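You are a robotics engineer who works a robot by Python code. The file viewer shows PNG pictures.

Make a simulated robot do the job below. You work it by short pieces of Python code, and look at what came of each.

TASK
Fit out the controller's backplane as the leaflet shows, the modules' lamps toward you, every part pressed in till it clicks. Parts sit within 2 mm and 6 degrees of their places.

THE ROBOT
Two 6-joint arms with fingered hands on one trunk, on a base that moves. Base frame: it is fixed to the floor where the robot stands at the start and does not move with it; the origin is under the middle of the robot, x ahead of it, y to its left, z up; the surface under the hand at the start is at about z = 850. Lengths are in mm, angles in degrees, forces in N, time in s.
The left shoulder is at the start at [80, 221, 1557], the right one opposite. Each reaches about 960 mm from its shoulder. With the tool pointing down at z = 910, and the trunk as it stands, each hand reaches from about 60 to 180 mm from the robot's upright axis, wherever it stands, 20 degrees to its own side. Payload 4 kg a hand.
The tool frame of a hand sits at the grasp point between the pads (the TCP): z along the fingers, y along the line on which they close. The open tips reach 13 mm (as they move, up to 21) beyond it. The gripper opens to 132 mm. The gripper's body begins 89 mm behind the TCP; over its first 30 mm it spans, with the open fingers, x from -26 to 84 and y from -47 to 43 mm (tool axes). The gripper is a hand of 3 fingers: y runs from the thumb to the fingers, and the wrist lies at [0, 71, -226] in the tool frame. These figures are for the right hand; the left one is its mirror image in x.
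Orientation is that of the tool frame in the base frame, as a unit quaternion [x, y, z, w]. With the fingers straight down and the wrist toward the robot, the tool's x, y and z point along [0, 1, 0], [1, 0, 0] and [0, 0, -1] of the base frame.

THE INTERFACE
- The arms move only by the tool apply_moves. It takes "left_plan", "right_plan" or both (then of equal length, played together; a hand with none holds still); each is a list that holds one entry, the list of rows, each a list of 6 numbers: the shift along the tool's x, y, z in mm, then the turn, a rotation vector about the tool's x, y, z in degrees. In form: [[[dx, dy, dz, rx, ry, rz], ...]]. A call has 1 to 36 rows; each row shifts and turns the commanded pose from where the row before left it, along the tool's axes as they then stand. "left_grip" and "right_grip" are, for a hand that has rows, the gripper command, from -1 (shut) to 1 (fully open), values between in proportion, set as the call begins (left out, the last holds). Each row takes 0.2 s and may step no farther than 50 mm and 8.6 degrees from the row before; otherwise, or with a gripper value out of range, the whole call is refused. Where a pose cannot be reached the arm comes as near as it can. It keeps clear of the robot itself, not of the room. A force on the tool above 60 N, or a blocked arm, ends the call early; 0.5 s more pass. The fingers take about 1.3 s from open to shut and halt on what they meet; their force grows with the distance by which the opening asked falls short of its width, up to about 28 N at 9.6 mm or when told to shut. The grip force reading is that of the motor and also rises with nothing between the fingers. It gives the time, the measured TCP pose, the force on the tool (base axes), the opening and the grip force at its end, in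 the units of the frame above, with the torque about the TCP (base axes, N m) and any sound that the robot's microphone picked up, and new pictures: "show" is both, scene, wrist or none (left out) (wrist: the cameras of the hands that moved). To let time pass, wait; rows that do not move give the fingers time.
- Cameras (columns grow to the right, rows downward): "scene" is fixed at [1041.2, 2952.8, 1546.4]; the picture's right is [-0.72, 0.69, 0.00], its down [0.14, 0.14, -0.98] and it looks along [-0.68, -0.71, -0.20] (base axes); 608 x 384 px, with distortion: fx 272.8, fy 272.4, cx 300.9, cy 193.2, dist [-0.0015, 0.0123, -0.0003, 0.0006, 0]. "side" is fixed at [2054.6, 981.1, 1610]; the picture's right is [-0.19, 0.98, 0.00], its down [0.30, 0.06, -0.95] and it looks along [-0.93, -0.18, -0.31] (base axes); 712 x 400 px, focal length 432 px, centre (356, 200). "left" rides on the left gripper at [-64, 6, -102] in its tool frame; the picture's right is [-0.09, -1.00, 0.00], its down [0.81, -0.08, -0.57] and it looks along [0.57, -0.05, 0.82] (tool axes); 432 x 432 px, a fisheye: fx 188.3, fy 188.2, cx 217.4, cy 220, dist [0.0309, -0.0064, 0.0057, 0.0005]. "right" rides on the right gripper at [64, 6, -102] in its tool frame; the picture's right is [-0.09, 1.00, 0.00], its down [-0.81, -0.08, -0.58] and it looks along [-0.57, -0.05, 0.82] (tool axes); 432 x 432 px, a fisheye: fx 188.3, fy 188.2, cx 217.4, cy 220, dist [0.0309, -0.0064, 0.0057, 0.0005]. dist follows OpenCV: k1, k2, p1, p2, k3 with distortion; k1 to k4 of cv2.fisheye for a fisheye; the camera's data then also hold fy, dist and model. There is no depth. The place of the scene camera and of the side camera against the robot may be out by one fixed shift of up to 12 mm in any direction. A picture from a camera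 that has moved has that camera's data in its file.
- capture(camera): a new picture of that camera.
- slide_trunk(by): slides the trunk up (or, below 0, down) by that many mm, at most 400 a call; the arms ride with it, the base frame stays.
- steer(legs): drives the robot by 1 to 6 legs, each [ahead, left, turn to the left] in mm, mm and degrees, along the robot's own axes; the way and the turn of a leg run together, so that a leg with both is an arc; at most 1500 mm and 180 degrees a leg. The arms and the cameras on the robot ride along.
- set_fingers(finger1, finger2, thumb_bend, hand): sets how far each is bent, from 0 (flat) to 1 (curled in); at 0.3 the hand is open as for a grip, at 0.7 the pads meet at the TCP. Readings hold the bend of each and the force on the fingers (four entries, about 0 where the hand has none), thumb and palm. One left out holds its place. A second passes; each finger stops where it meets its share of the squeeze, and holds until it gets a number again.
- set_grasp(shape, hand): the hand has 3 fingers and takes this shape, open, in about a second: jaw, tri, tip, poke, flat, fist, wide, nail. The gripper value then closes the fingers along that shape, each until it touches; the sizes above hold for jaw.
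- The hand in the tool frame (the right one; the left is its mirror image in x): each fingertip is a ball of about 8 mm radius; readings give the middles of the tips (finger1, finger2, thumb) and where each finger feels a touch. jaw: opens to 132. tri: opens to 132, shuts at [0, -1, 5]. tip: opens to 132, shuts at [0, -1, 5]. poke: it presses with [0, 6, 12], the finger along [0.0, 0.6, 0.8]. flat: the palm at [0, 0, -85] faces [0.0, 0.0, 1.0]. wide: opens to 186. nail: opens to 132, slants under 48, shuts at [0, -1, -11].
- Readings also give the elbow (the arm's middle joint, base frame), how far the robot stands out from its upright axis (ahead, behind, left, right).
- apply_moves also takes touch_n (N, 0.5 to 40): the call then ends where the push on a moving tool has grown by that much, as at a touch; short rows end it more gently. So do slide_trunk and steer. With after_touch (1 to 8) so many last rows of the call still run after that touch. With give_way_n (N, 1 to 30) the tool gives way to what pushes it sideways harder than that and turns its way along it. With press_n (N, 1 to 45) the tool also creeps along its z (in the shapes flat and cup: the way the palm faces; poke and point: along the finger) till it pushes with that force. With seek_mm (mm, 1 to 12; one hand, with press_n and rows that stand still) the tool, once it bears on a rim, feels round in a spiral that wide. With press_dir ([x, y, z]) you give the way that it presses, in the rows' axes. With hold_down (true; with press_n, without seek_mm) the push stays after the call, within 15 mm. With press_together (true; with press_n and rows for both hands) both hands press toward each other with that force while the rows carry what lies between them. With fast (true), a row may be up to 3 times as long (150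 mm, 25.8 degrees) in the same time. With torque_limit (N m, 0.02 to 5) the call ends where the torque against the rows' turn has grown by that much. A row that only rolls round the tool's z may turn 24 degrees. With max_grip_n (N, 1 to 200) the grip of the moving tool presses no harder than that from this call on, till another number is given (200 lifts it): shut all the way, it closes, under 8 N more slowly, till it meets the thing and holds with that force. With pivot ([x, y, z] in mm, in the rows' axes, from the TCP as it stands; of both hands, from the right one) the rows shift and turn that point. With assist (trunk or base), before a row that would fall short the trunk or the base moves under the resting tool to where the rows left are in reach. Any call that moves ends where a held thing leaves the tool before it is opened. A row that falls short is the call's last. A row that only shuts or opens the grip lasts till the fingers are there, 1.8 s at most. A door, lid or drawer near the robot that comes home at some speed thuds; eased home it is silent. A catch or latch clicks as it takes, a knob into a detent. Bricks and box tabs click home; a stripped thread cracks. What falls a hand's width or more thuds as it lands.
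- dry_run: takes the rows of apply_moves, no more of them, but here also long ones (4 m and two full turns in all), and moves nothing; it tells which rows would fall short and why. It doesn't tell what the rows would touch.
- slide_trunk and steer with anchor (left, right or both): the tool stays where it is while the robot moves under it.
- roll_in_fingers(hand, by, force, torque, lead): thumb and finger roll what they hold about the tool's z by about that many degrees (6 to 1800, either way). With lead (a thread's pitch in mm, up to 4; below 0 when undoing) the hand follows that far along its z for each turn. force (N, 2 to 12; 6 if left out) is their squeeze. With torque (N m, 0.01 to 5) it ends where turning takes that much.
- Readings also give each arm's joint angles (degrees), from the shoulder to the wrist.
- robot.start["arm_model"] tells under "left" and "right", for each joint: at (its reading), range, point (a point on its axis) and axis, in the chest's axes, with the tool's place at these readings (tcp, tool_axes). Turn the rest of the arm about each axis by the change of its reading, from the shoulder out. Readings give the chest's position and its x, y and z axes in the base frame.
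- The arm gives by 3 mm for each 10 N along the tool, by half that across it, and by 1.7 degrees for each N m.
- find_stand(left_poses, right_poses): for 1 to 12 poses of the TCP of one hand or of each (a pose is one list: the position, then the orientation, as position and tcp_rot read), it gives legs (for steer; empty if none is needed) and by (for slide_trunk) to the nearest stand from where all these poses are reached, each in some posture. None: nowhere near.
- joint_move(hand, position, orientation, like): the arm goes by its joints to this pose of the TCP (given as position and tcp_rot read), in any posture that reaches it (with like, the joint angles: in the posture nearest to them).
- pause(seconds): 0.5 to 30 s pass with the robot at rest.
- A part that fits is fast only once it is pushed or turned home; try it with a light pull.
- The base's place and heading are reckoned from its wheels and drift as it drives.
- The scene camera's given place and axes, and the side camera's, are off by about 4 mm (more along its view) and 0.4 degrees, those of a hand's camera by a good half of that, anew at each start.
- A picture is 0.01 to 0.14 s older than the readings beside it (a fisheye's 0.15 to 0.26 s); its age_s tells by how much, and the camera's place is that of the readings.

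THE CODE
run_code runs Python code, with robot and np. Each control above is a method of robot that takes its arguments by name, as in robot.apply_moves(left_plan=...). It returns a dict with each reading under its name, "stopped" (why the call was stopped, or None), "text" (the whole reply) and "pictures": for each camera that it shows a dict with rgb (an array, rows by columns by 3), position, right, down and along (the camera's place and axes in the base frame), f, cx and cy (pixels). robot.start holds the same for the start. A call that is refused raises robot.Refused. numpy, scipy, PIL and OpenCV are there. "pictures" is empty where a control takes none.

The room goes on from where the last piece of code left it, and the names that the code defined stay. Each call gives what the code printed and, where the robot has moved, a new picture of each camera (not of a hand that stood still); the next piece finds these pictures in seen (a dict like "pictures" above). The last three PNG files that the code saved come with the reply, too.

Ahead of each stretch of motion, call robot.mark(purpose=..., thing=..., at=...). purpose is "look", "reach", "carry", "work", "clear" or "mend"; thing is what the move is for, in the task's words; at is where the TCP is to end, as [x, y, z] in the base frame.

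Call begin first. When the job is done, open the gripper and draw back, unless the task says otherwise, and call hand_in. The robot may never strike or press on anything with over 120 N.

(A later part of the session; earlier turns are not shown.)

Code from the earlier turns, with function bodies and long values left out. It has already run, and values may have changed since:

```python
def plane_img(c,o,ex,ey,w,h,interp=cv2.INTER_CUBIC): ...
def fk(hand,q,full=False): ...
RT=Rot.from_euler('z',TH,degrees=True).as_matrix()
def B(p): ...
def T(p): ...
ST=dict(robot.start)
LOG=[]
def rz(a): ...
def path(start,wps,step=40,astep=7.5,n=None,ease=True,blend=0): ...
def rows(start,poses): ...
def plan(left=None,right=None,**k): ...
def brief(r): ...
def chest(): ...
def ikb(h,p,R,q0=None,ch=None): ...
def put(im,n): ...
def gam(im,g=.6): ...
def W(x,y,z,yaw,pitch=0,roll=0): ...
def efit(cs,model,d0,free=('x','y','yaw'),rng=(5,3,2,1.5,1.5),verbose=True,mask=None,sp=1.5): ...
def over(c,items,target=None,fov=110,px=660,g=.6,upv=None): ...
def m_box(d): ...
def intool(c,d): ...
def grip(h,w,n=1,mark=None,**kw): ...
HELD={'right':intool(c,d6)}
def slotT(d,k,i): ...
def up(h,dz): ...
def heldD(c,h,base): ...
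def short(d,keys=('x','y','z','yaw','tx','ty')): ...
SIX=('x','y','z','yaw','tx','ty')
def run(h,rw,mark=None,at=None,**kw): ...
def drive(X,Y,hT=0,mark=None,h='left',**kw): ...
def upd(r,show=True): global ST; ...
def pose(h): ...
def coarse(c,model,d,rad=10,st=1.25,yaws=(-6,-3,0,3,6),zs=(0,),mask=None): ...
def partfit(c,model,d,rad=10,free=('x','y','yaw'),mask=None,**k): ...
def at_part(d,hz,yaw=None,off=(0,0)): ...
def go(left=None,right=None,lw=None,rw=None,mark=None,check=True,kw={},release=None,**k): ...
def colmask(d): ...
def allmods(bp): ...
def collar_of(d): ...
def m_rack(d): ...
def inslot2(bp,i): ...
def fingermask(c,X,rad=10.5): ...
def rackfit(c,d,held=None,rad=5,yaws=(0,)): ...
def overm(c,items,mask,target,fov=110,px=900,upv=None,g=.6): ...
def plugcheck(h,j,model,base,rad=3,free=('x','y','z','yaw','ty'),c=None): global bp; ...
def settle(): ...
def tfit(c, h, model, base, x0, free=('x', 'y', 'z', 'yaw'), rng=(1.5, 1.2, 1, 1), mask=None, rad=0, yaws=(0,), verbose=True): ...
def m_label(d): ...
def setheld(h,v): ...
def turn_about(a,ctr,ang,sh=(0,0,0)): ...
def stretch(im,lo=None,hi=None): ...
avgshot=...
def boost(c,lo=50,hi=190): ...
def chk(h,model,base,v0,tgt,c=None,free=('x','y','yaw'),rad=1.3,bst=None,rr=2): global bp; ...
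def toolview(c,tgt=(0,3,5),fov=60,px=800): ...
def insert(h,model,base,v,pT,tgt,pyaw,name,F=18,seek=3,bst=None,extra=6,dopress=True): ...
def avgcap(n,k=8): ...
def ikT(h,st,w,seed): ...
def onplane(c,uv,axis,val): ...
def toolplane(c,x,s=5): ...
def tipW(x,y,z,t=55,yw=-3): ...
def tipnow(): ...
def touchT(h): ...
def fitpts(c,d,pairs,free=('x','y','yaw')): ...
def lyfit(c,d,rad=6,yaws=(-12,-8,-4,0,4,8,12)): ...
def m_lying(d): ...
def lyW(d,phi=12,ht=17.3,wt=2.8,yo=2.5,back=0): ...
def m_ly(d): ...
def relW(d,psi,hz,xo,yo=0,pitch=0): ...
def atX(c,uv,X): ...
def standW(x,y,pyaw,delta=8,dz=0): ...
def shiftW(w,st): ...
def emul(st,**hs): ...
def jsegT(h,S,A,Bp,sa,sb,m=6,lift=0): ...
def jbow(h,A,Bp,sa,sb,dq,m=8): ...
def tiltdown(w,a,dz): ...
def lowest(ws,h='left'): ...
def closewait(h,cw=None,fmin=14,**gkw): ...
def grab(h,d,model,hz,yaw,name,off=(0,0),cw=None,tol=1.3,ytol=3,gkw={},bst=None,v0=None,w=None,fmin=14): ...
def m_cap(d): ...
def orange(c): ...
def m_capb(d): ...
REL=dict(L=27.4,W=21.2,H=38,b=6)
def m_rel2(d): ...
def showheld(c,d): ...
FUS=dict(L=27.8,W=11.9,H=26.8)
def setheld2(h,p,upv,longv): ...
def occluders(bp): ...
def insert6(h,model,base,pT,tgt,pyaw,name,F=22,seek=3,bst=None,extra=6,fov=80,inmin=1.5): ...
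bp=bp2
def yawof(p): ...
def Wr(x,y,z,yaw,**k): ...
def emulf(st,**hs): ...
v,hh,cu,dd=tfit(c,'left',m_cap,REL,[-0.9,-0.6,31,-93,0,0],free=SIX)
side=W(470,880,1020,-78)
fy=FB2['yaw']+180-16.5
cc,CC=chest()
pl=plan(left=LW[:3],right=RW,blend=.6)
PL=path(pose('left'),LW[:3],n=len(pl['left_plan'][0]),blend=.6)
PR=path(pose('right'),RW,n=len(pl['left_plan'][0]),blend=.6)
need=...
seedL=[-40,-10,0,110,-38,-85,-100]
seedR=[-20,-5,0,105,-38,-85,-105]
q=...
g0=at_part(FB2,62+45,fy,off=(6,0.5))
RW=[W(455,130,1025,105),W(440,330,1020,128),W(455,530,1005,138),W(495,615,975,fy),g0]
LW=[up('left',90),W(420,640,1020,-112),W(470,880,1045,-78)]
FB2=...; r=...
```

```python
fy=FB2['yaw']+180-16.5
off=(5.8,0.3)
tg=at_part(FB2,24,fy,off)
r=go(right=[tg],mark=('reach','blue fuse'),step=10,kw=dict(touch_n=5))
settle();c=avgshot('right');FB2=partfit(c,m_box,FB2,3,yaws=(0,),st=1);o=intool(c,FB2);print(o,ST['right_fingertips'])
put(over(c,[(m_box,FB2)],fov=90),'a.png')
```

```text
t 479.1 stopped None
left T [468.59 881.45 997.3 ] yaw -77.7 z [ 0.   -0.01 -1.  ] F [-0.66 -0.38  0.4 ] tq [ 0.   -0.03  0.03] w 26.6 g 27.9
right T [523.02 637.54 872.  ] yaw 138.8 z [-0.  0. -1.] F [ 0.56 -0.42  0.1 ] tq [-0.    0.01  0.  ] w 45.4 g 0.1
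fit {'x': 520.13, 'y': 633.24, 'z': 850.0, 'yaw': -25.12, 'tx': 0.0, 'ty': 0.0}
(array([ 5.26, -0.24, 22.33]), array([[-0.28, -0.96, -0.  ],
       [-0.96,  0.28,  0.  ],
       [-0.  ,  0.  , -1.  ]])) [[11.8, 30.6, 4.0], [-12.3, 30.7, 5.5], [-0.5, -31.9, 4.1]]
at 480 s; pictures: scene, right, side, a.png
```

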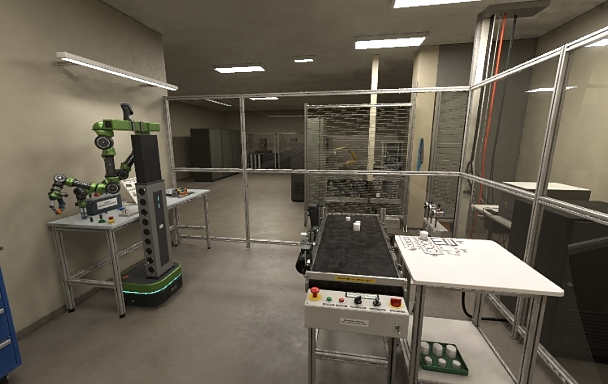

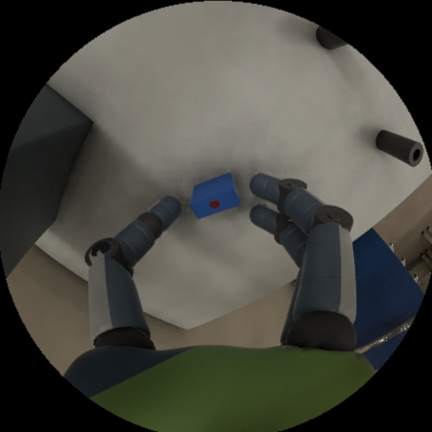

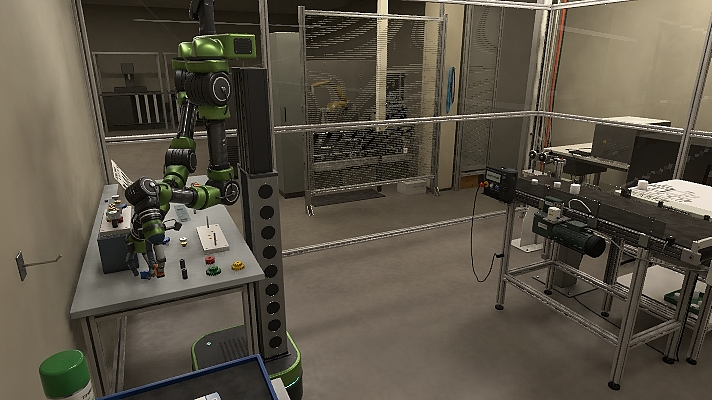

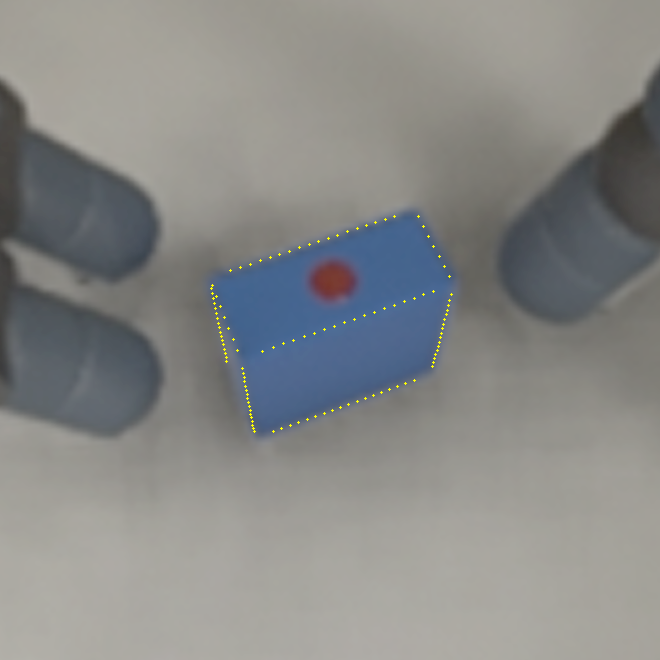

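```python
run('right',[[-0.3,0.2,-2.5,0,0,0]],mark=('reach','blue fuse'))
def pinch(h,name,b=0.68,spare=0.45):
    robot.mark(purpose='reach',thing=name,at=[float(v) for v in pose(h)[0]])
    r=upd(robot.set_fingers(hand=h,finger1=b,finger2=spare,thumb_bend=b),False)
    print(r[h+'_fingertips'],r[h+'_finger forces'],r[h+'_bend'],r.get(h+'_touch'))
    r=upd(robot.pause(seconds=.6),False)
    print(r[h+'_fingertips'],r[h+'_finger forces'],r[h+'_bend'],r.get(h+'_touch'));return r
r=pinch('right','blue fuse');brief(r)
c=avgshot('right',4)
put(over(c,[(m_box,FB2)],fov=90),'a.png')
```

```text
t 481.2 stopped None
left T [468.64 881.53 997.2 ] yaw -77.7 z [ 0.   -0.01 -1.  ] F [-0.3  0.6 -0.4] tq [ 0.01  0.03 -0.01] w 26.6 g 27.9
right T [522.6  638.98 875.2 ] yaw 138.8 z [-0.  0. -1.] F [1.14 0.02 0.3 ] tq [-0.01 -0.02  0.01] w 45.4 g 0.0
[[11.3, 28.5, 10.7], [-11.9, 49.7, 5.9], [0.3, -7.8, 1.4]] [13.6, 0.1, 0.0, 0.1, 16.6, 0.1] [0.56, 0.45, 0.69] [[9.8, 24.0, 8.8], None, [1.5, -3.0, 3.5]]
[[11.3, 28.5, 10.7], [-11.9, 49.7, 5.9], [0.1, -6.7, 1.5]] [13.7, 0.1, 0.1, 0.0, 17.0, 0.0] [0.56, 0.45, 0.69] [[10.7, 24.7, 9.1], None, [1.4, -2.1, 3.7]]
t 483.0 stopped None
left T [468.55 881.23 997.3 ] yaw -77.7 z [ 0.   -0.01 -1.  ] F [ 0.34  0.12 -1.  ] tq [-0.04 -0.01  0.  ] w 26.6 g 27.9
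right T [524.44 635.6  877.2 ] yaw 138.8 z [-0.  0. -1.] F [ 2.3 -1.6  5.7] tq [-0.    0.06  0.05] w 24.3 g 15.2
at 483 s; pictures: scene, right, side, a.png
```

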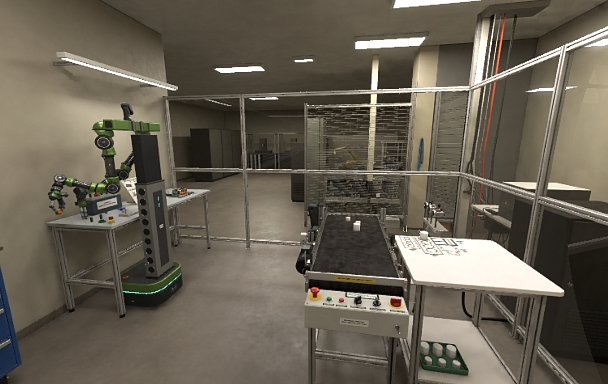

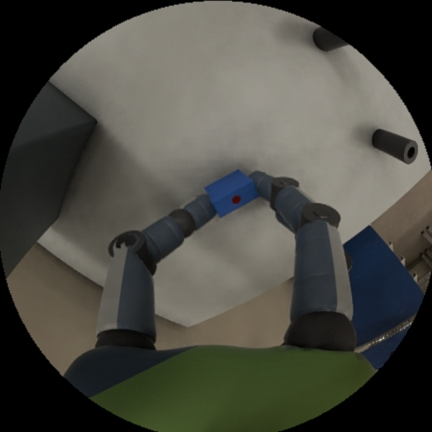

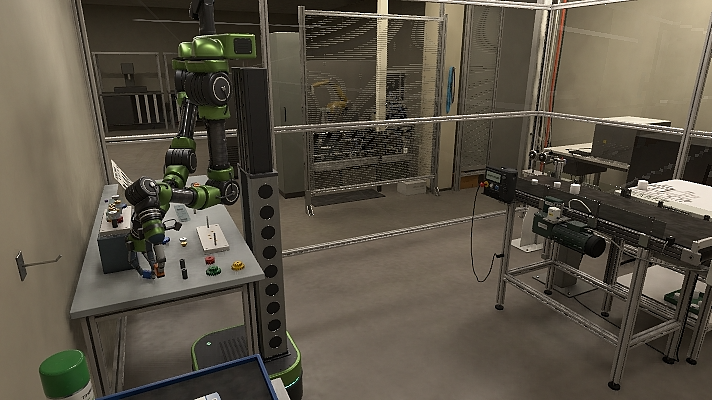

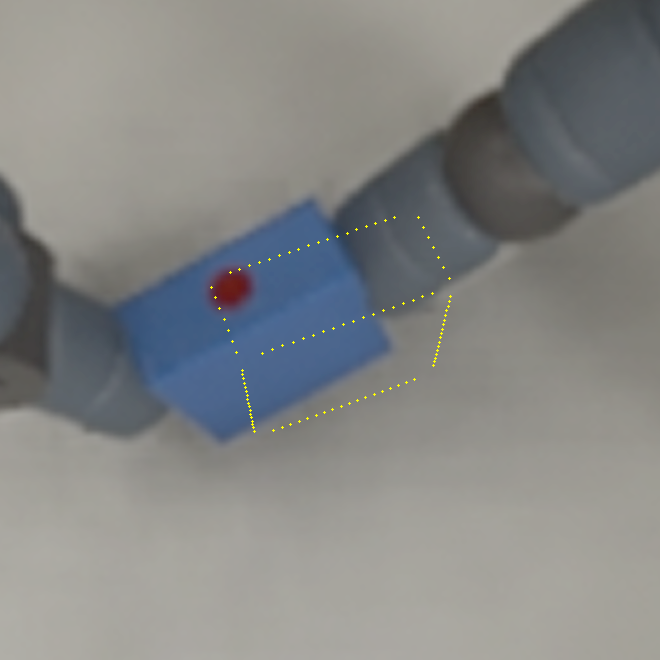

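```python
best=None
def score(c,model,d):
    e=efit(c,model,d,SIX,rng=(3,2,1.5,1,1),verbose=False,sp=1);return e
for ty in (-16,-8,8,16):
    d0=dict(FB2,x=FB2['x']-9,y=FB2['y']+4,z=853,ty=ty)
    d0=coarse(c,m_box,d0,6,st=1,yaws=(-4,0,4))
    e=score(c,m_box,d0);print(ty,short(e))
    if ty==-16: e1=e
    if ty==16: e2=e
put(np.hstack([over(c,[(m_box,e1)],fov=90),over(c,[(m_box,e2)],fov=90)]),'a.png')
```

```text
-16 {'x': 515.81, 'y': 637.09, 'z': 853.57, 'yaw': -20.76, 'tx': -2.13, 'ty': -13.8}
-8 {'x': 515.81, 'y': 637.09, 'z': 853.57, 'yaw': -20.77, 'tx': -2.13, 'ty': -13.79}
8 {'x': 511.08, 'y': 638.86, 'z': 852.39, 'yaw': -15.19, 'tx': -3.03, 'ty': -2.23}
16 {'x': 513.59, 'y': 638.12, 'z': 852.43, 'yaw': -9.51, 'tx': -2.71, 'ty': 15.07}
at 483 s; pictures: a.png
```

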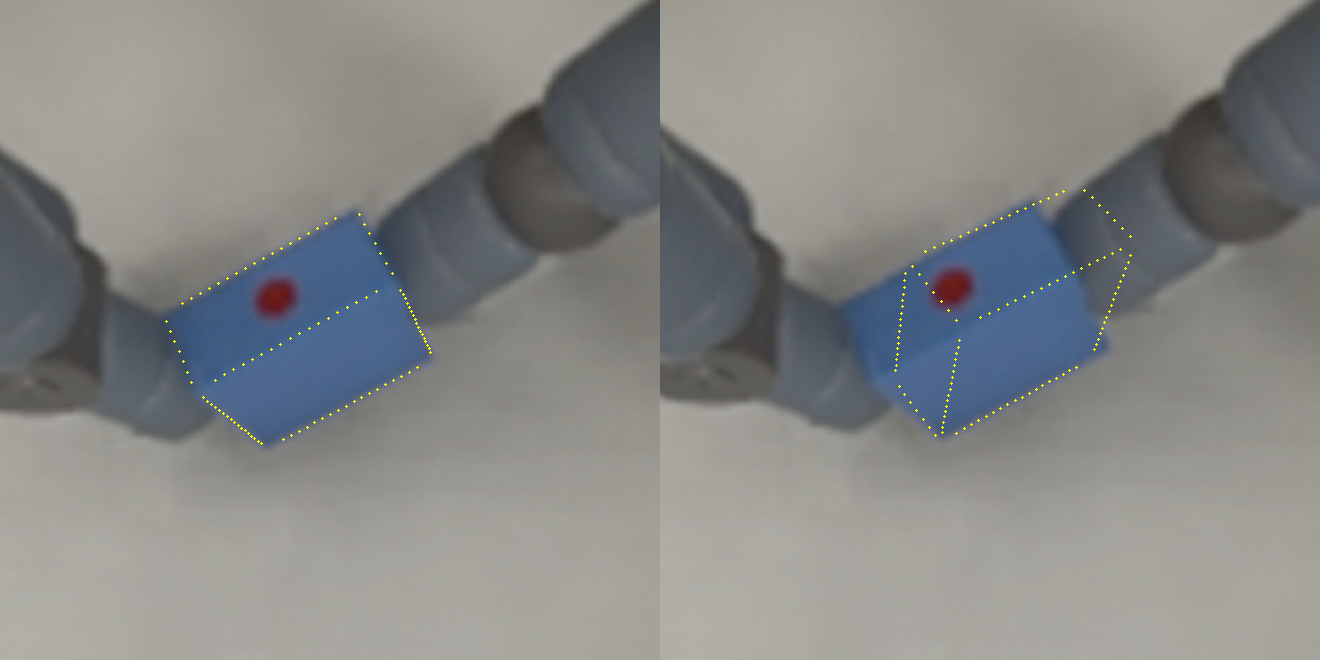

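```python
last=None
for L in LOG:
    for h in ('left','right'):
        t=L.get(h+'_fingertips');f=L.get(h+'_finger forces')
        if t is None or f is None: continue
        if f[4]>8 and min(f[0],f[1])<1 and 330<L['clock']:
            key=(h,np.round(np.array(t)[:,1]/2).tolist(),round(f[4]/2))
            if key!=last: print(L['clock'],h,t,f,L.get(h+'_bend'),L.get(h+'_grip_width'),T(L[h+'_force']))
            last=key
```

```text
360.8 left [[-12.8, 28.9, 7.7], [11.4, 21.3, 3.7], [-0.8, -19.1, 3.5]] [0.1, 20.9, 0.1, 0.0, 20.5, 0.1] [0.56, 0.63, 0.62] 36.2 [-0.22 -0.46  0.7 ]
482.4 right [[11.3, 28.5, 10.7], [-11.9, 49.7, 5.9], [0.3, -7.8, 1.4]] [13.6, 0.1, 0.0, 0.1, 16.6, 0.1] [0.56, 0.45, 0.69] 24.3 [ 1.66 -2.62  5.8 ]
483.0 right [[11.3, 28.5, 10.7], [-11.9, 49.7, 5.9], [0.1, -6.7, 1.5]] [13.7, 0.1, 0.1, 0.0, 17.0, 0.0] [0.56, 0.45, 0.69] 24.3 [ 2.3 -1.6  5.7]
at 483 s; pictures: none, as the robot has not moved
```

```python
r=grip('right',48,n=2,mark=('mend','blue fuse'))
settle();c=avgshot('right',4)
FB2=partfit(c,m_box,dict(FB2,x=516.2,y=637,yaw=-21,z=850,tx=0,ty=0),4,yaws=(-4,0,4),st=.8);o=intool(c,FB2);print(o,ST['right_fingertips'])
put(over(c,[(m_box,FB2)],fov=90),'a.png')
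```

```text
t 485.4 stopped None
left T [468.59 881.45 997.3 ] yaw -77.8 z [ 0.   -0.01 -1.  ] F [ 0.04 -0.28 -0.7 ] tq [-0.01 -0.    0.03] w 26.6 g 28.2
right T [523.74 637.5  875.3 ] yaw 138.8 z [-0.  0. -1.] F [ 0.04  0.22 -0.2 ] tq [0.01 0.01 0.  ] w 48.2 g 0.0
[[12.0, 32.1, 4.4], [-11.7, 31.9, 5.1], [-0.4, -32.7, 4.4]] [0.1, 0.0, 0.1, 0.0, 0.0, 0.0] None
fit {'x': 513.34, 'y': 640.29, 'z': 850.0, 'yaw': -24.44, 'tx': 0.0, 'ty': 0.0}
(array([ 4.54,  9.33, 25.51]), array([[-0.29, -0.96, -0.  ],
       [-0.96,  0.29,  0.  ],
       [-0.  ,  0.  , -1.  ]])) [[12.0, 32.1, 4.4], [-11.7, 31.9, 5.1], [-0.4, -32.7, 4.4]]
at 486 s; pictures: scene, right, side, a.png
```

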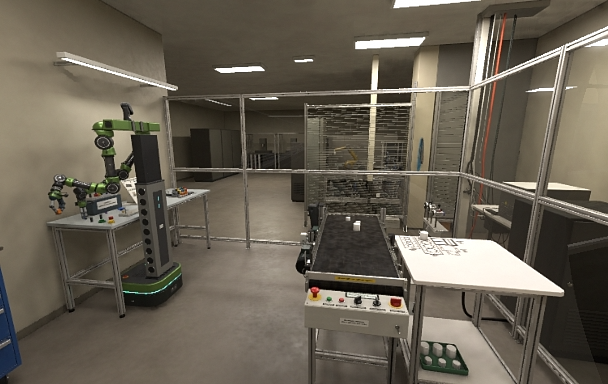

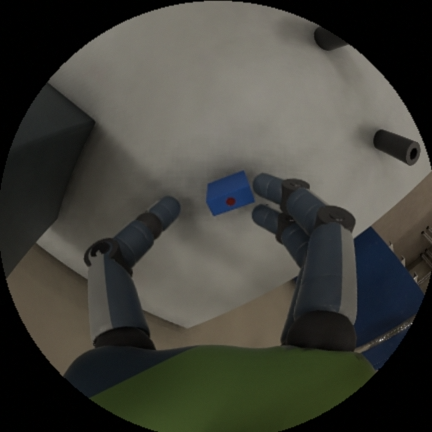

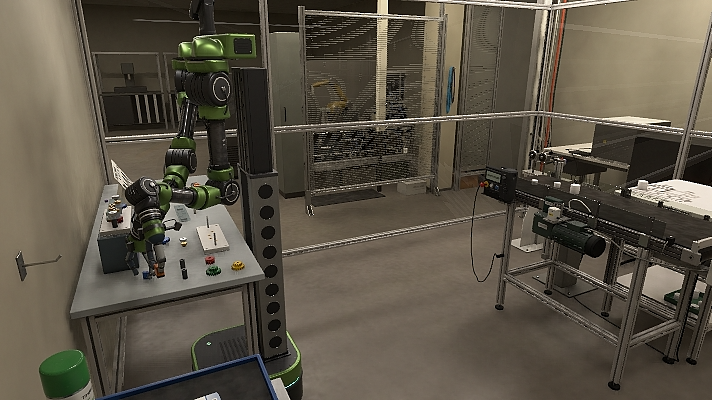

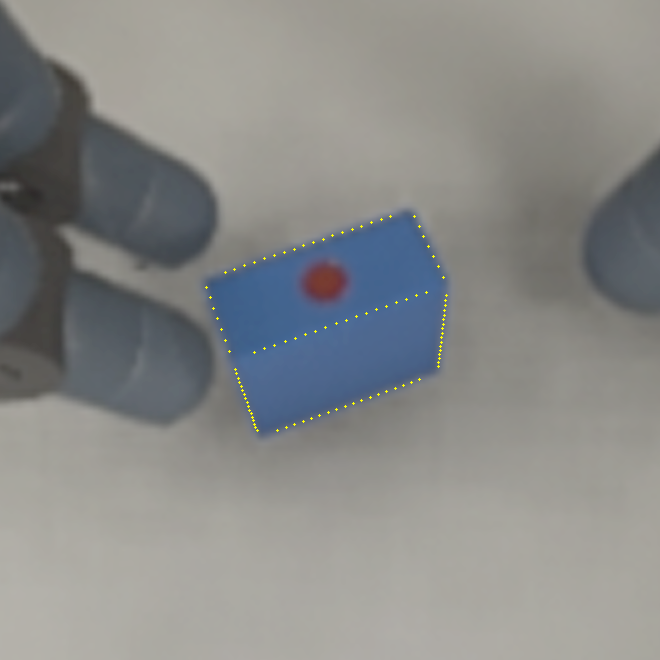

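```python
run('right',[[-0.6,4.8,0.3,0,0,0],[-0.6,4.8,0.3,0,0,0]],mark=('mend','blue fuse'))
settle();c=avgshot('right',4);FB2=partfit(c,m_box,FB2,2,yaws=(0,),st=.8);o=intool(c,FB2);print(o[0])
if abs(o[0][0]-5.7)<1.3 and abs(o[0][1])<2.5:
    closewait('right',10,fmin=15,mark=('reach','blue fuse'))
    c=avgshot('right',4)
    v,hh,cu,dd=tfit(c,'right',m_box,FUS,[5.7,0.5,o[0][2]-1,-73.5,0,0],free=SIX,rad=3,yaws=(-4,0,4));print(hh[0],hh[1].round(3));HELD['right']=hh
    put(over(c,[(m_box,heldD(c,'right',FUS))],fov=80),'a.png')
```

```text
t 486.7 stopped None
left T [468.48 881.65 997.2 ] yaw -77.8 z [ 0.   -0.01 -1.  ] F [-0.62 -0.16 -0.6 ] tq [0.02 0.01 0.  ] w 26.6 g 28.2
right T [517.58 643.61 875.4 ] yaw 138.8 z [-0.  0. -1.] F [ 1.12 -0.84  1.1 ] tq [ 0.01 -0.02  0.  ] w 47.6 g 0.0
fit {'x': 512.86, 'y': 639.65, 'z': 850.0, 'yaw': -24.81, 'tx': 0.0, 'ty': 0.0}
[ 5.8   0.52 25.37]
t 488.7 stopped None
left T [468.59 881.45 997.3 ] yaw -77.8 z [ 0.   -0.01 -1.  ] F [-0.28 -0.04 -0.5 ] tq [0.01 0.   0.03] w 26.6 g 28.1
right T [517.8  643.57 875.5 ] yaw 138.8 z [-0.  0. -1.] F [ 0.02 -0.14  0.4 ] tq [ 0.01 -0.02  0.01] w 20.0 g 28.0
[[12.4, 25.0, 6.2], [-11.7, -0.6, -2.0], [-0.4, -11.8, 1.1]] [19.3, 0.1, 0.0, 0.0, 19.5, 0.0] [[10.1, 19.7, 5.5], None, [1.8, -6.3, 1.2]]
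[[12.4, 25.0, 6.2], [-12.1, -1.7, -1.9], [-0.4, -11.8, 1.1]] [19.2, 0.1, 0.0, 0.0, 19.8, 0.0] [[9.7, 20.6, 5.1], None, [2.0, -7.2, 1.4]]
in tool [  4.73   3.21  21.61 -70.11  -2.11   9.72] {}
[ 4.73  3.21 21.61] [[ 0.34  0.94  0.09]
 [ 0.93 -0.35  0.15]
 [ 0.17  0.04 -0.98]]
at 489 s; pictures: scene, right, side, a.png
```

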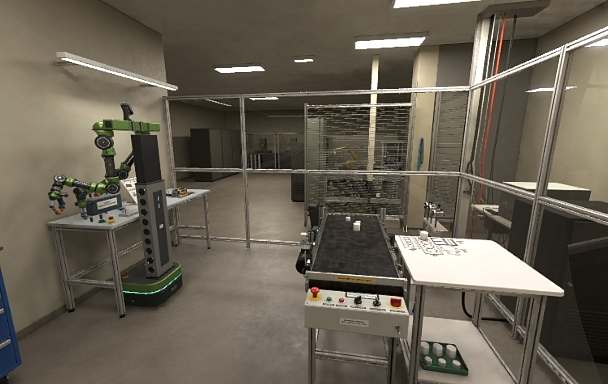

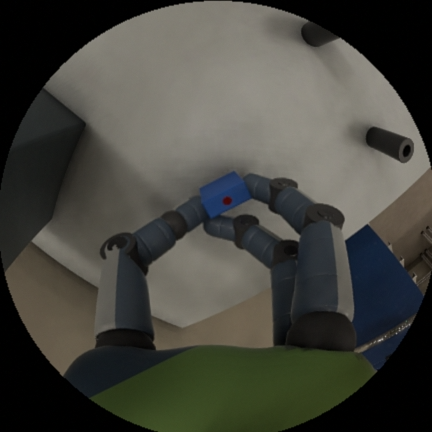

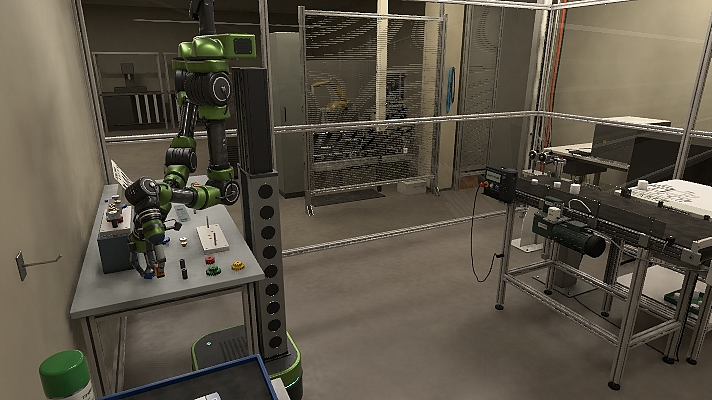

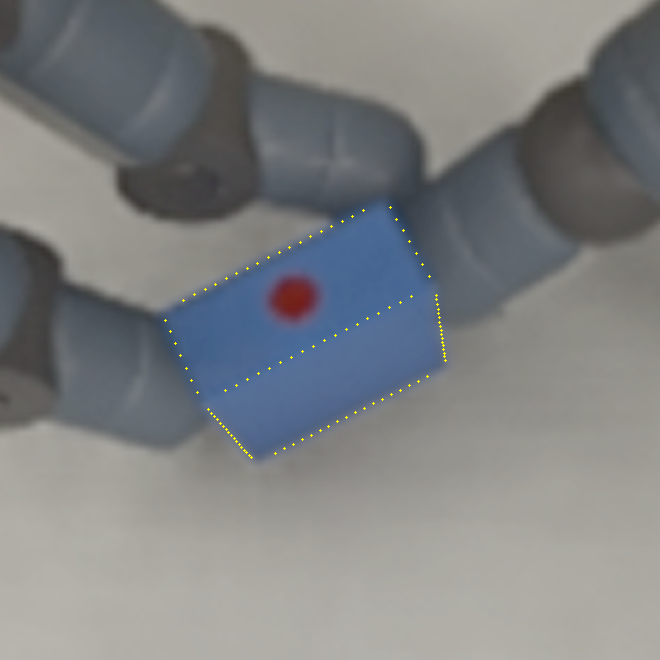

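```python
import cv2
def sideview(c,x0,s=.2,y0=-90,z0=-90,w=900,h=620):
    p,R=c['tool']
    im=plane_img(c,p+R@np.array([x0,y0,z0]),R[:,1]*s,R[:,2]*s,w,h).copy()
    im=np.ascontiguousarray(gam(im) if False else (255*(im/255.)**.7).astype(np.uint8))
    for y in range(-80,90,20):
        u=int((y-y0)/s);cv2.line(im,(u,0),(u,h),(255,255,0),1);cv2.putText(im,str(y),(u+2,12),0,.45,(255,255,0))
    for z in range(-80,40,20):
        v=int((z-z0)/s);cv2.line(im,(0,v),(w,v),(255,255,0),1);cv2.putText(im,str(z),(2,v-2),0,.45,(255,255,0))
    return im
put(sideview(c,0),'a.png')
print(short(inslot2(bp,3)),{k:inslot2(bp,3)[k] for k in 'LWH'},[np.round(slotT(bp,'f',i),1) for i in range(4)],[ (round(inslot2(bp,j)['x'],1),round(inslot2(bp,j)['y'],1)) for j in range(6)],colmask(inslot2(bp,3)))
```

```text
{'x': 294.43, 'y': -458.58, 'z': 865.11, 'yaw': 179.19} {'L': 56, 'W': np.float64(30.049409476315493), 'H': np.float64(51.309271812674055)} [array([ 207.1, -482.4,  873.8]), array([ 206.7, -510.3,  873.8]), array([ 206.3, -538.3,  873.8]), array([ 205.9, -566.3,  873.8])] [(np.float64(296.1), np.float64(-338.6)), (np.float64(295.6), np.float64(-378.6)), (np.float64(295.0), np.float64(-418.6)), (np.float64(294.4), np.float64(-458.6)), (np.float64(293.9), np.float64(-498.6)), (np.float64(293.3), np.float64(-538.6))] {'L': np.float64(31.45982451881571), 'W': np.float64(17.095589205136662), 'H': np.float64(6.71019675209431), 'pl': np.float64(16.739205907484887), 'pw': np.float64(26.579956388673036), 'px': np.float64(18.338781923212732), 'cx': np.float64(-9.111235546960003), 'cL': np.float64(32.65982451881571), 'cW': np.float64(18.29558920513666), 'cH': np.float64(7.31019675209431), 'ciL': np.float64(26.719024588239943), 'ciW': np.float64(12.565244209636937), 'x': np.float64(303.5438788000893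), 'y': np.float64(-458.7096631152389), 'z': np.float64(916.4183145861568), 'yaw': np.float64(179.19171625861202)}
at 489 s; pictures: a.png
```

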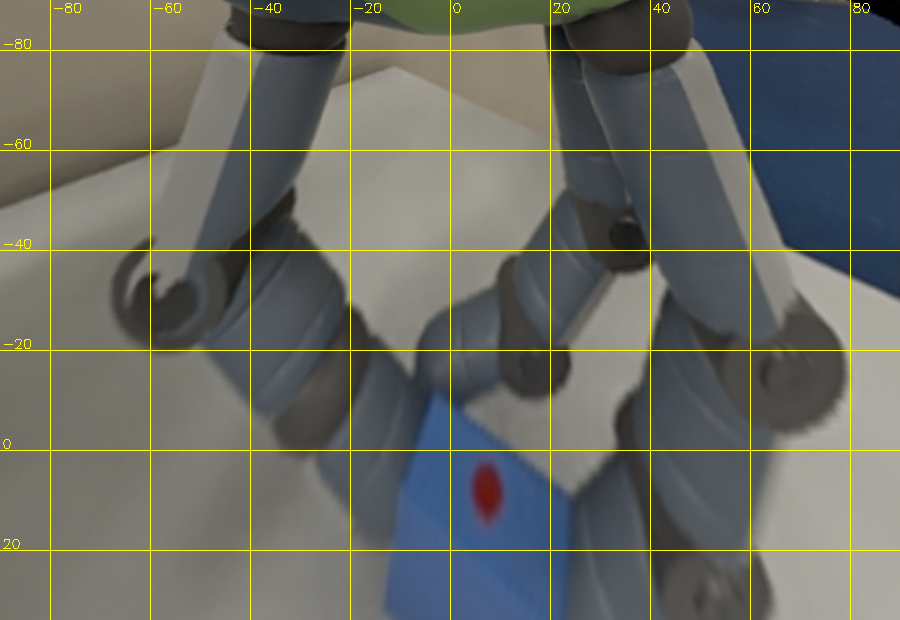

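```python
HF=HELD['right']
Mx=np.diag([-1.,1,1])
a_=Mx@HF[1][:,0];u_=Mx@HF[1][:,2];HFL=(Mx@HF[0],np.column_stack([a_,np.cross(u_,a_),u_]))
def toolH(H,pT,yaw,dz=0):
    R=RT@rz(yaw)@H[1].T;return (B(np.asarray(pT,float)+[0,0,dz])-R@H[0],R)
def both(h,S,w):
    o=[]
    for sd in ([-20,-5,0,105,-38,-85,-105],[-20,-5,0,105,35,-100,60],[-20,0,0,100,0,-110,0]):
        q,e=ikT(h,S,w,sd)
        if e<.5 and not any(np.abs(q-p).max()<2 for p in o): o.append(q)
    return ' '.join(str(np.round(q)[[0,1,3,4,5,6]].astype(int)) for q in o) or 'NONE %s %.0f'%(np.round(q),e)
need={}
for i in (1,2,3): need['Rf%d'%i]=('right',[toolH(HF,slotT(bp,'f',i),-1,dz) for dz in (-10,45)])
need['Lf0']=('left',[toolH(HFL,slotT(bp,'f',0),-1,dz) for dz in (-10,45)])
need['RFB1']=('right',[W(546,-472,z,-42) for z in (876,965)])
need['RFW2']=('right',[W(580,-620,z,80) for z in (876,965)])
need['RFW2b']=('right',[W(580,-620,z,-100) for z in (876,965)])
need['LFW1']=('left',[W(267,-40,z,-96.5) for z in (876,940)])
need['LFW1b']=('left',[W(267,-40,z,83.5) for z in (876,940)])
print(yawof(need['Rf1'][1][0]),RT.T@need['Rf1'][1][0][1][:,2])
for S in [(-30,-420,1513),(-30,-520,1513),(0,-430,1557)]:
    print(S)
    for k,(h,ws) in need.items(): print('  ',k,*[both(h,S,w)+' |' for w in ws])
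```

```text
-21.46445732953302 [ 0.17  0.03 -0.98]
(-30, -420, 1513)
   Rf1 [ -28  -27  116   27 -106   50] | [ -28  -28  125   29 -114   55] |
   Rf2 [ -20  -29  117   25 -108   43] | NONE [ -20.  -30.    0.  126.   27. -116.   47.] 1 |
   Rf3 [ -12  -30  118   22 -111   35] | NONE [ -14.  -32.    0.  127.   23. -116.   40.] 10 |
   Lf0 [-54 -12 104  32 -97  74] | [ -54  -11  113   33 -105   79] |
   RFB1 [-12  35  39  32 -99  53] | [ -12   30   62   35 -114   63] |
   RFW2 [ -9  32  45 -37 -92 -67] | [  -9   28   66  -39 -106  -78] |
   RFW2b [   5   25   57 -140   81  -92] [  5  25  57  40 -81  88] | [   5   23   75 -140   93  -82] [  5  23  75  40 -93  98] |
   LFW1 [  23  -23  110  -37  -70 -112] | [  23  -23  121  -35  -79 -118] |
   LFW1b NONE [  44.  -10.    0.   99.   27. -116.   47.] 19 | NONE [  41.  -14.    0.  110.   29. -116.   53.] 56 |
(-30, -520, 1513)
   Rf1 [-47 -18 109  31 -99  69] | [ -47  -18  119   33 -106   74] |
   Rf2 [ -43  -21  112   31 -100   65] | [ -43  -21  121   32 -108   70] |
   Rf3 [ -38  -24  114   30 -102   60] | [ -38  -24  123   31 -110   65] |
   Lf0 [ -39  -23  113   30 -103   60] | [ -39  -23  122   31 -111   64] |
   RFB1 NONE [-22.  49.   0.  12.  36. -83.  53.] 3 | [ -22   37   52   37 -105   69] |
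   RFW2 [-19  40  31 -34 -93 -56] | [ -19   33   58  -36 -109  -68] |
   RFW2b [  -6   25   56 -140   73  -83] [ -6  25  56  40 -73  97] | [ -6  23  75  38 -86 107] |
   LFW1 [  42  -14  104  -29  -61 -130] | [  42  -15  115  -27  -71 -136] |
   LFW1b NONE [  54.    2.    0.   85.   21. -116.   35.] 37 | NONE [  52.   -3.    0.   97.   23. -116.   41.] 79 |
(0, -430, 1557)
   Rf1 [-35 -29 109  29 -95  53] | [ -35  -31  120   29 -103   57] |
   Rf2 [-27 -31 111  26 -98  46] | [ -27  -33  121   27 -105   49] |
   Rf3 [ -18  -33  111   23 -101   37] | [ -18  -35  122   24 -108   40] |
   Lf0 [-57 -14  99  32 -89  73] | [-57 -15 109  32 -96  78] |
   RFB1 [-14  33  35  32 -93  50] | [ -14   26   62   35 -110   62] |
   RFW2 [-11  29  42 -37 -88 -62] | [ -11   23   66  -38 -103  -74] |
   RFW2b [   4   21   54 -139   76  -95] [  4  21  54  41 -76  85] | [   4   18   75 -140   89  -84] [  4  18  75  40 -89  96] |
   LFW1 [  28  -25  104  -38  -60 -111] | [  28  -27  116  -35  -68 -118] |
   LFW1b [  50   -9   92   23 -116   37] | NONE [  47.  -14.    0.  104.   25. -116.   44.] 39 |
at 489 s; pictures: none, as the robot has not moved
```

```python
RW=[up('right',70),W(455,530,985,138),W(440,330,990,128),W(455,130,990,105),Wr(316,-350,990,92)]
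p0=pose('left')
LW=[(p0[0]+[0,0,.5],p0[1]),W(455,800,997,-90),W(420,640,995,-115),Wr(269,-44,985,-172)]
pl=plan(left=LW,right=RW,blend=.5);n=len(pl['left_plan'][0])
# let the left start a little later
PR=path(pose('right'),RW,n=n+2,blend=.5);PL=[pose('left')]*3+path(pose('left'),LW[1:],n=n-1,blend=.5)
for a,b in zip(PL,PR): print(T(a[0]).round(),round(yawof(a)),T(b[0]).round(),round(yawof(b)))
pl=dict(left_plan=[rows(pose('left'),PL)],right_plan=[rows(pose('right'),PR)])
d=robot.dry_run(**pl);print(d['text'][:400])
if d['text'].startswith('every row'):
    robot.mark(purpose='carry',thing='blue fuse and orange relay',at=[float(v) for v in RW[-1][0]])
    r=upd(robot.apply_moves(**pl),False);brief(r);print(r['right_fingertips'],r['right_finger forces'],r['left_finger forces'])
```

```text
[469. 881. 997.] -78 [517. 644. 893.] 139
[469. 881. 997.] -78 [517. 643. 927.] 139
[469. 881. 997.] -78 [510. 630. 950.] 139
[466. 865. 997.] -80 [494. 601. 960.] 139
[461. 834. 997.] -85 [478. 572. 970.] 138
[455. 802. 997.] -90 [463. 543. 980.] 138
[448. 770. 997.] -95 [454. 512. 985.] 137
[442. 738. 996.] -100 [451. 477. 986.] 135
[435. 707. 996.] -105 [448. 443. 987.] 134
[428. 675. 995.] -110 [446. 409. 988.] 132
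[422. 644. 995.] -114 [443. 374. 989.] 130
[420. 613. 994.] -120 [441. 340. 990.] 128
[420. 583. 993.] -126 [442. 306. 990.] 125
[420. 552. 992.] -133 [444. 271. 990.] 121
[420. 522. 991.] -139 [447. 237. 990.] 117
[420. 491. 990.] -145 [450. 203. 990.] 113
[420. 461. 989.] -151 [452. 168. 990.] 109
[420. 431. 988.] -157 [455. 134. 990.] 105
[420. 400. 987.] -163 [459. 100. 990.] 100
[420. 370. 986.] -169 [465.  66. 990.] 95
[420. 355. 985.] -172 [467.  49. 990.] 92
left hand would fall short: row 8, 9, 10 (row 8: the arm would meet the robot's body; short by 31.0 mm and 5.0 degrees; no clear posture reaches the last pose from here; it does with the base 141.0 mm ahead and 141.0 to the left; it does with the tool turned by [-21.0, -21.0, 0.0] degrees about the base axes; with assist the robot looks for a place from which the rows are in reach)
right hand woul
at 489 s; pictures: scene, side
```

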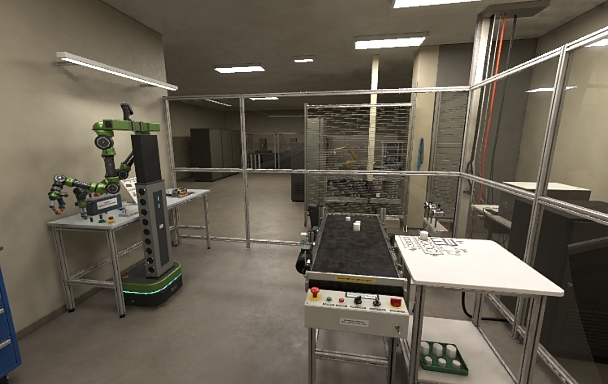

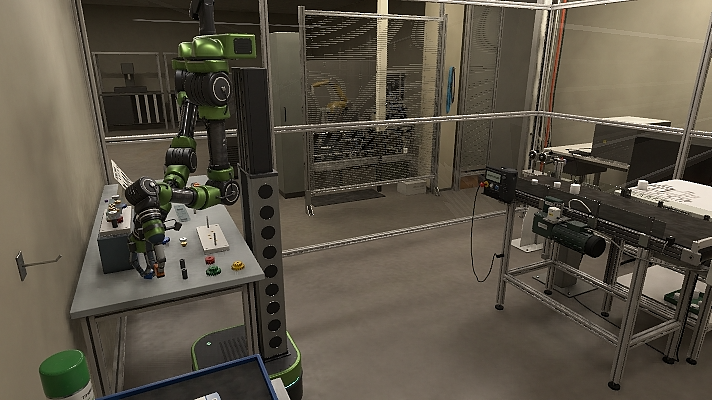

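```python
print(d['text'][400:900])
def twoplan(PL,PR):
    n=max(len(PL),len(PR));PL=PL+[PL[-1]]*(n-len(PL));PR=PR+[PR[-1]]*(n-len(PR))
    return dict(left_plan=[rows(pose('left'),PL)],right_plan=[rows(pose('right'),PR)])
LW=[W(480,780,990,-82),W(465,640,985,-100),W(440,500,980,-130),Wr(269,-44,975,-172)]
RW=[up('right',65),W(455,530,975,140),W(445,330,980,132),W(458,130,985,108),Wr(320,-345,985,85)]
PR=path(pose('right'),RW,n=21,blend=.5);PL=[pose('left')]*3+path(pose('left'),LW,n=18,blend=.5)
pl=twoplan(PL,PR)
d=robot.dry_run(**pl);print(d['text'][:900])
```

```text
d fall short: row 8 (row 8: joint 5 at its end (1 is at the shoulder); short by 34.0 mm and 2.0 degrees; another posture of the arm reaches the last pose; with assist the robot looks for a place from which the rows are in reach)
left fingertips at the last pose, as now bent (base frame): [[532.0, -104.0, 980.0], [514.0, -120.0, 980.0], [550.0, -139.0, 981.0]]
right fingertips at the last pose, as now bent (base frame): [[331.0, -318.0, 985.0], [325.0, -353.0, 993.0], [310.0, -350.0, 990.0]]
every row is in reach
left fingertips at the last pose, as now bent (base frame): [[532.0, -104.0, 970.0], [514.0, -120.0, 970.0], [550.0, -139.0, 971.0]]
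right fingertips at the last pose, as now bent (base frame): [[340.0, -320.0, 980.0], [330.0, -354.0, 988.0], [315.0, -350.0, 985.0]]
at 489 s; pictures: scene, side
```

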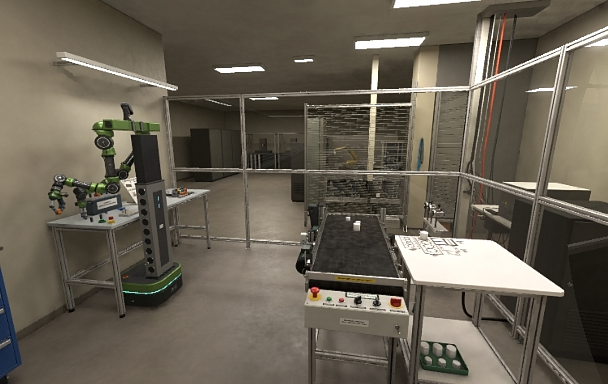

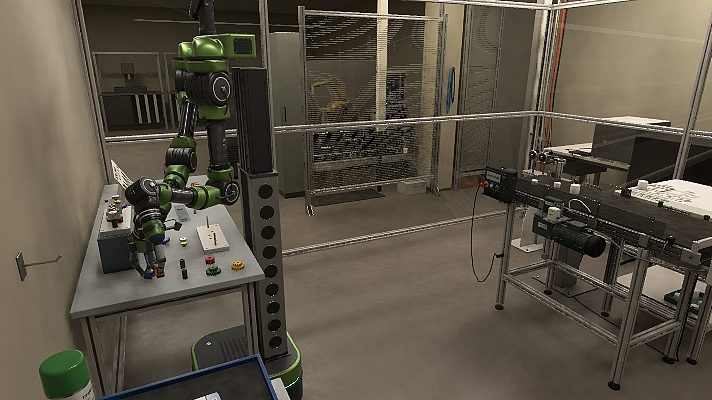

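```python
RW=[up('right',60),W(472,615,965,140),W(450,510,978,141),W(445,330,980,132),W(458,130,985,108),Wr(320,-345,988,85)]
PR=path(pose('right'),RW,n=22,blend=.5);PL=[pose('left')]*4+path(pose('left'),LW,n=18,blend=.5)
pl=twoplan(PL,PR)
d=robot.dry_run(**pl);print(d['text'][:100])
if d['text'].startswith('every row'):
    robot.mark(purpose='carry',thing='blue fuse',at=[float(v) for v in RW[-1][0]])
    r=upd(robot.apply_moves(**pl),False);brief(r);print(r['right_fingertips'],r['right_finger forces'],r['left_finger forces'])
    if not r['stopped'] and r['right_finger forces'][4]>10:
        drive(-60,-265,0,mark=('carry','orange relay'))
        settle();c=avgshot('left')
        hd=heldD(c,'left',REL);bp2,mk=rackfit(c,bp,hd,16,yaws=(-1,0,1))
        put(overm(c,[(m_rack,bp2),(m_cap,hd)],mk,slotT(bp2,'r',0)+[10,0,20],fov=220,px=1000),'a.png')
```

```text
every row is in reach
left fingertips at the last pose, as now bent (base frame): [[532.0, -104.0, 9
t 495.1 stopped None
left T [421.55 354.65 973.7 ] yaw -171.8 z [ 0.    0.01 -1.  ] F [-0.44  0.58 -0.7 ] tq [-0.01 -0.01 -0.02] w 26.3 g 27.9
right T [469.07  56.59 987.  ] yaw 84.9 z [-0. -0. -1.] F [-0.38  0.16 -0.4 ] tq [ 0.   -0.01 -0.01] w 17.0 g 20.3
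[[12.0, 22.0, 5.5], [-12.1, 1.0, -1.0], [0.3, -14.7, 3.3]] [15.4, 0.0, 0.1, 0.0, 15.5, 0.1] [13.3, 11.3, 0.1, 0.1, 24.6, 0.1]
t 499.2 stopped None
left T [ 215.21 -322.98  974.5 ] yaw -171.5 z [ 0.  0. -1.] F [ 0.32 -0.24 -0.8 ] tq [-0.04  0.02  0.01] w 26.3 g 28.4
right T [ 263.52 -621.5   988.6 ] yaw 85.1 z [ 0.   -0.01 -1.  ] F [-0.06 -0.58 -0.5 ] tq [-0.02  0.    0.04] w 16.5 g 18.5
robot [ -53.37 -283.03    0.8 ]
rack {'x': 295.41, 'y': -446.42, 'z': 873.05, 'yaw': -0.81}
at 500 s; pictures: scene, right, left, side, a.png
```

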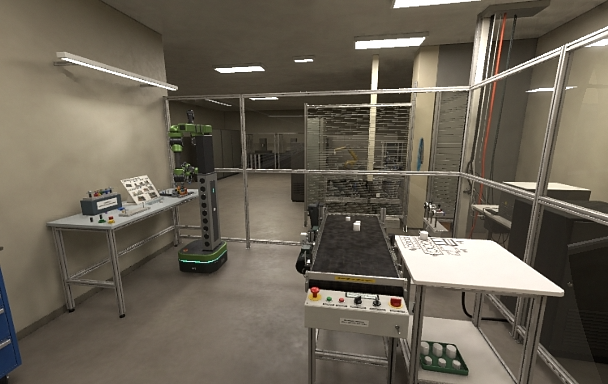

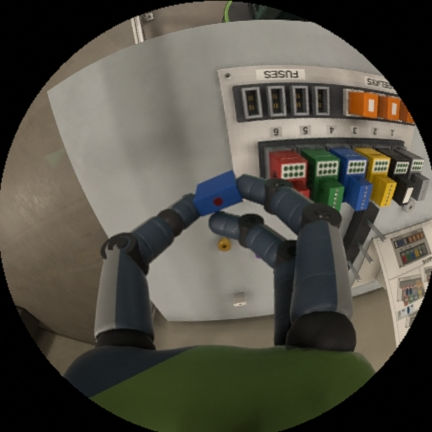

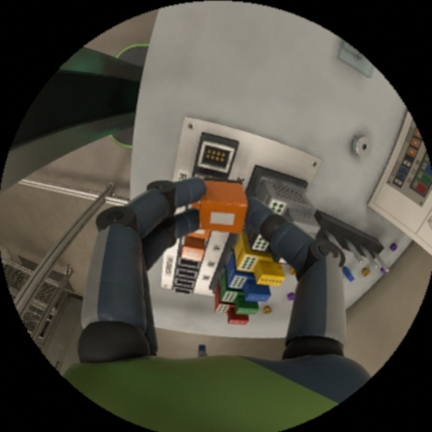

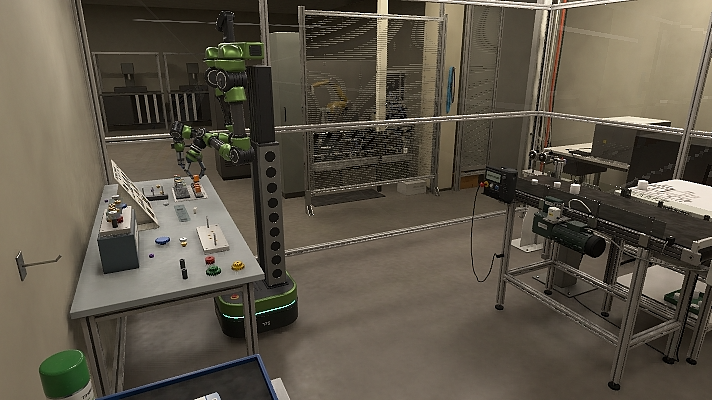

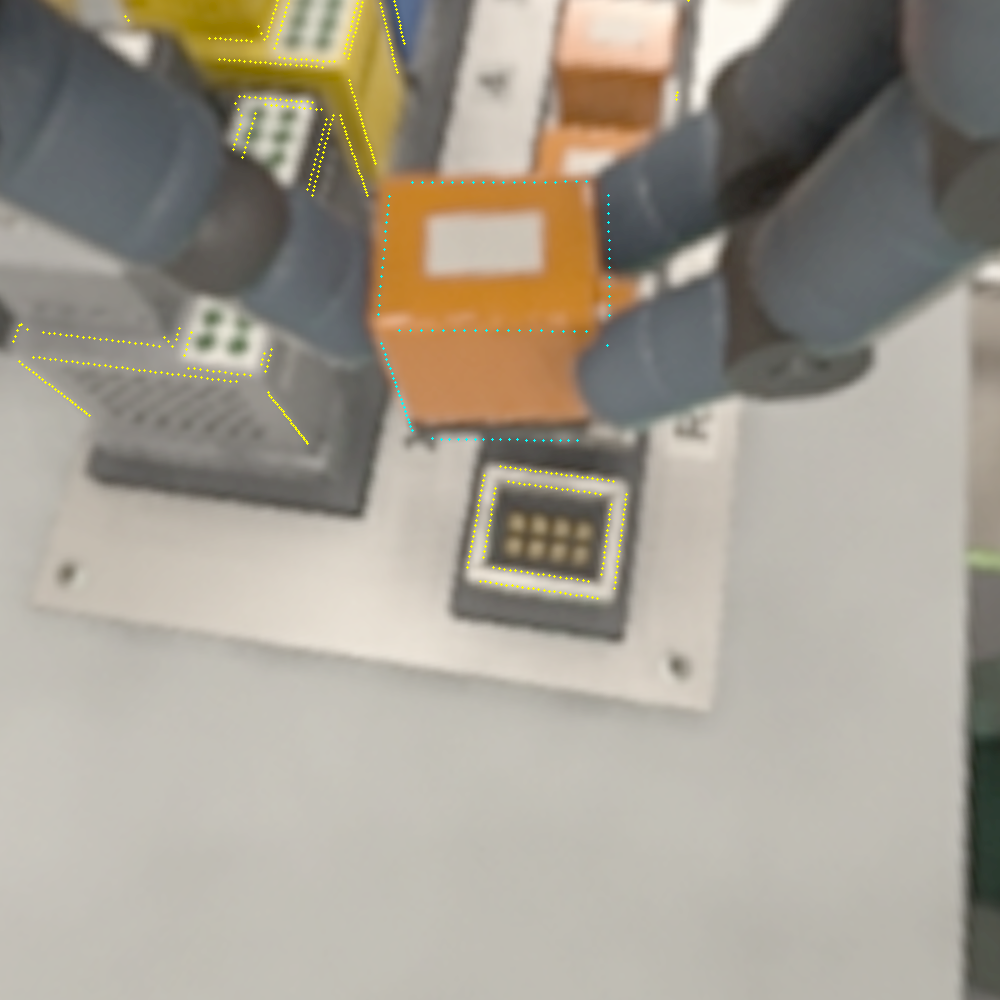

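```python
bp=bp2;print(ST['right_fingertips'],ST['right_finger forces'],ST['left_fingertips'])
c=avgshot('left',4)
v,hh,cu,dd=tfit(c,'left',m_cap,REL,[-1.5,-2,31,-91,-1,1],free=SIX,rad=2.4);print(hh[0],hh[1].round(3))
v2,hh2,cu,dd=tfit(c,'left',m_cap,REL,[-1.5,-2,31,-91,0,1.5],free=('x','y','yaw','ty'),rad=2.4);print(hh2[0],hh2[1].round(3))
HELD['left']=hh;a=over(c,[(m_cap,heldD(c,'left',REL))],fov=70);HELD['left']=hh2;b=over(c,[(m_cap,heldD(c,'left',REL))],fov=70)
put(np.hstack([a,b]),'a.png')
```

```text
[[12.1, 21.4, 4.2], [-11.8, 2.0, 0.4], [-0.4, -15.6, 3.3]] [14.1, 0.0, 0.1, 0.0, 14.1, 0.0] [[-12.1, 17.5, 3.6], [11.4, 18.0, 4.1], [0.3, -21.3, 2.9]]
in tool [  0.96  -4.52  30.2  -89.12  -0.58   4.43] {}
[ 0.96 -4.52 30.2 ] [[ 0.01  1.    0.01]
 [ 1.   -0.02  0.08]
 [ 0.08  0.01 -1.  ]]
in tool [ -0.17  -2.14  31.   -90.55   0.     0.6 ] {}
[-0.17 -2.14 31.  ] [[-0.01  1.   -0.  ]
 [ 1.    0.01  0.01]
 [ 0.01  0.   -1.  ]]
at 500 s; pictures: a.png
```

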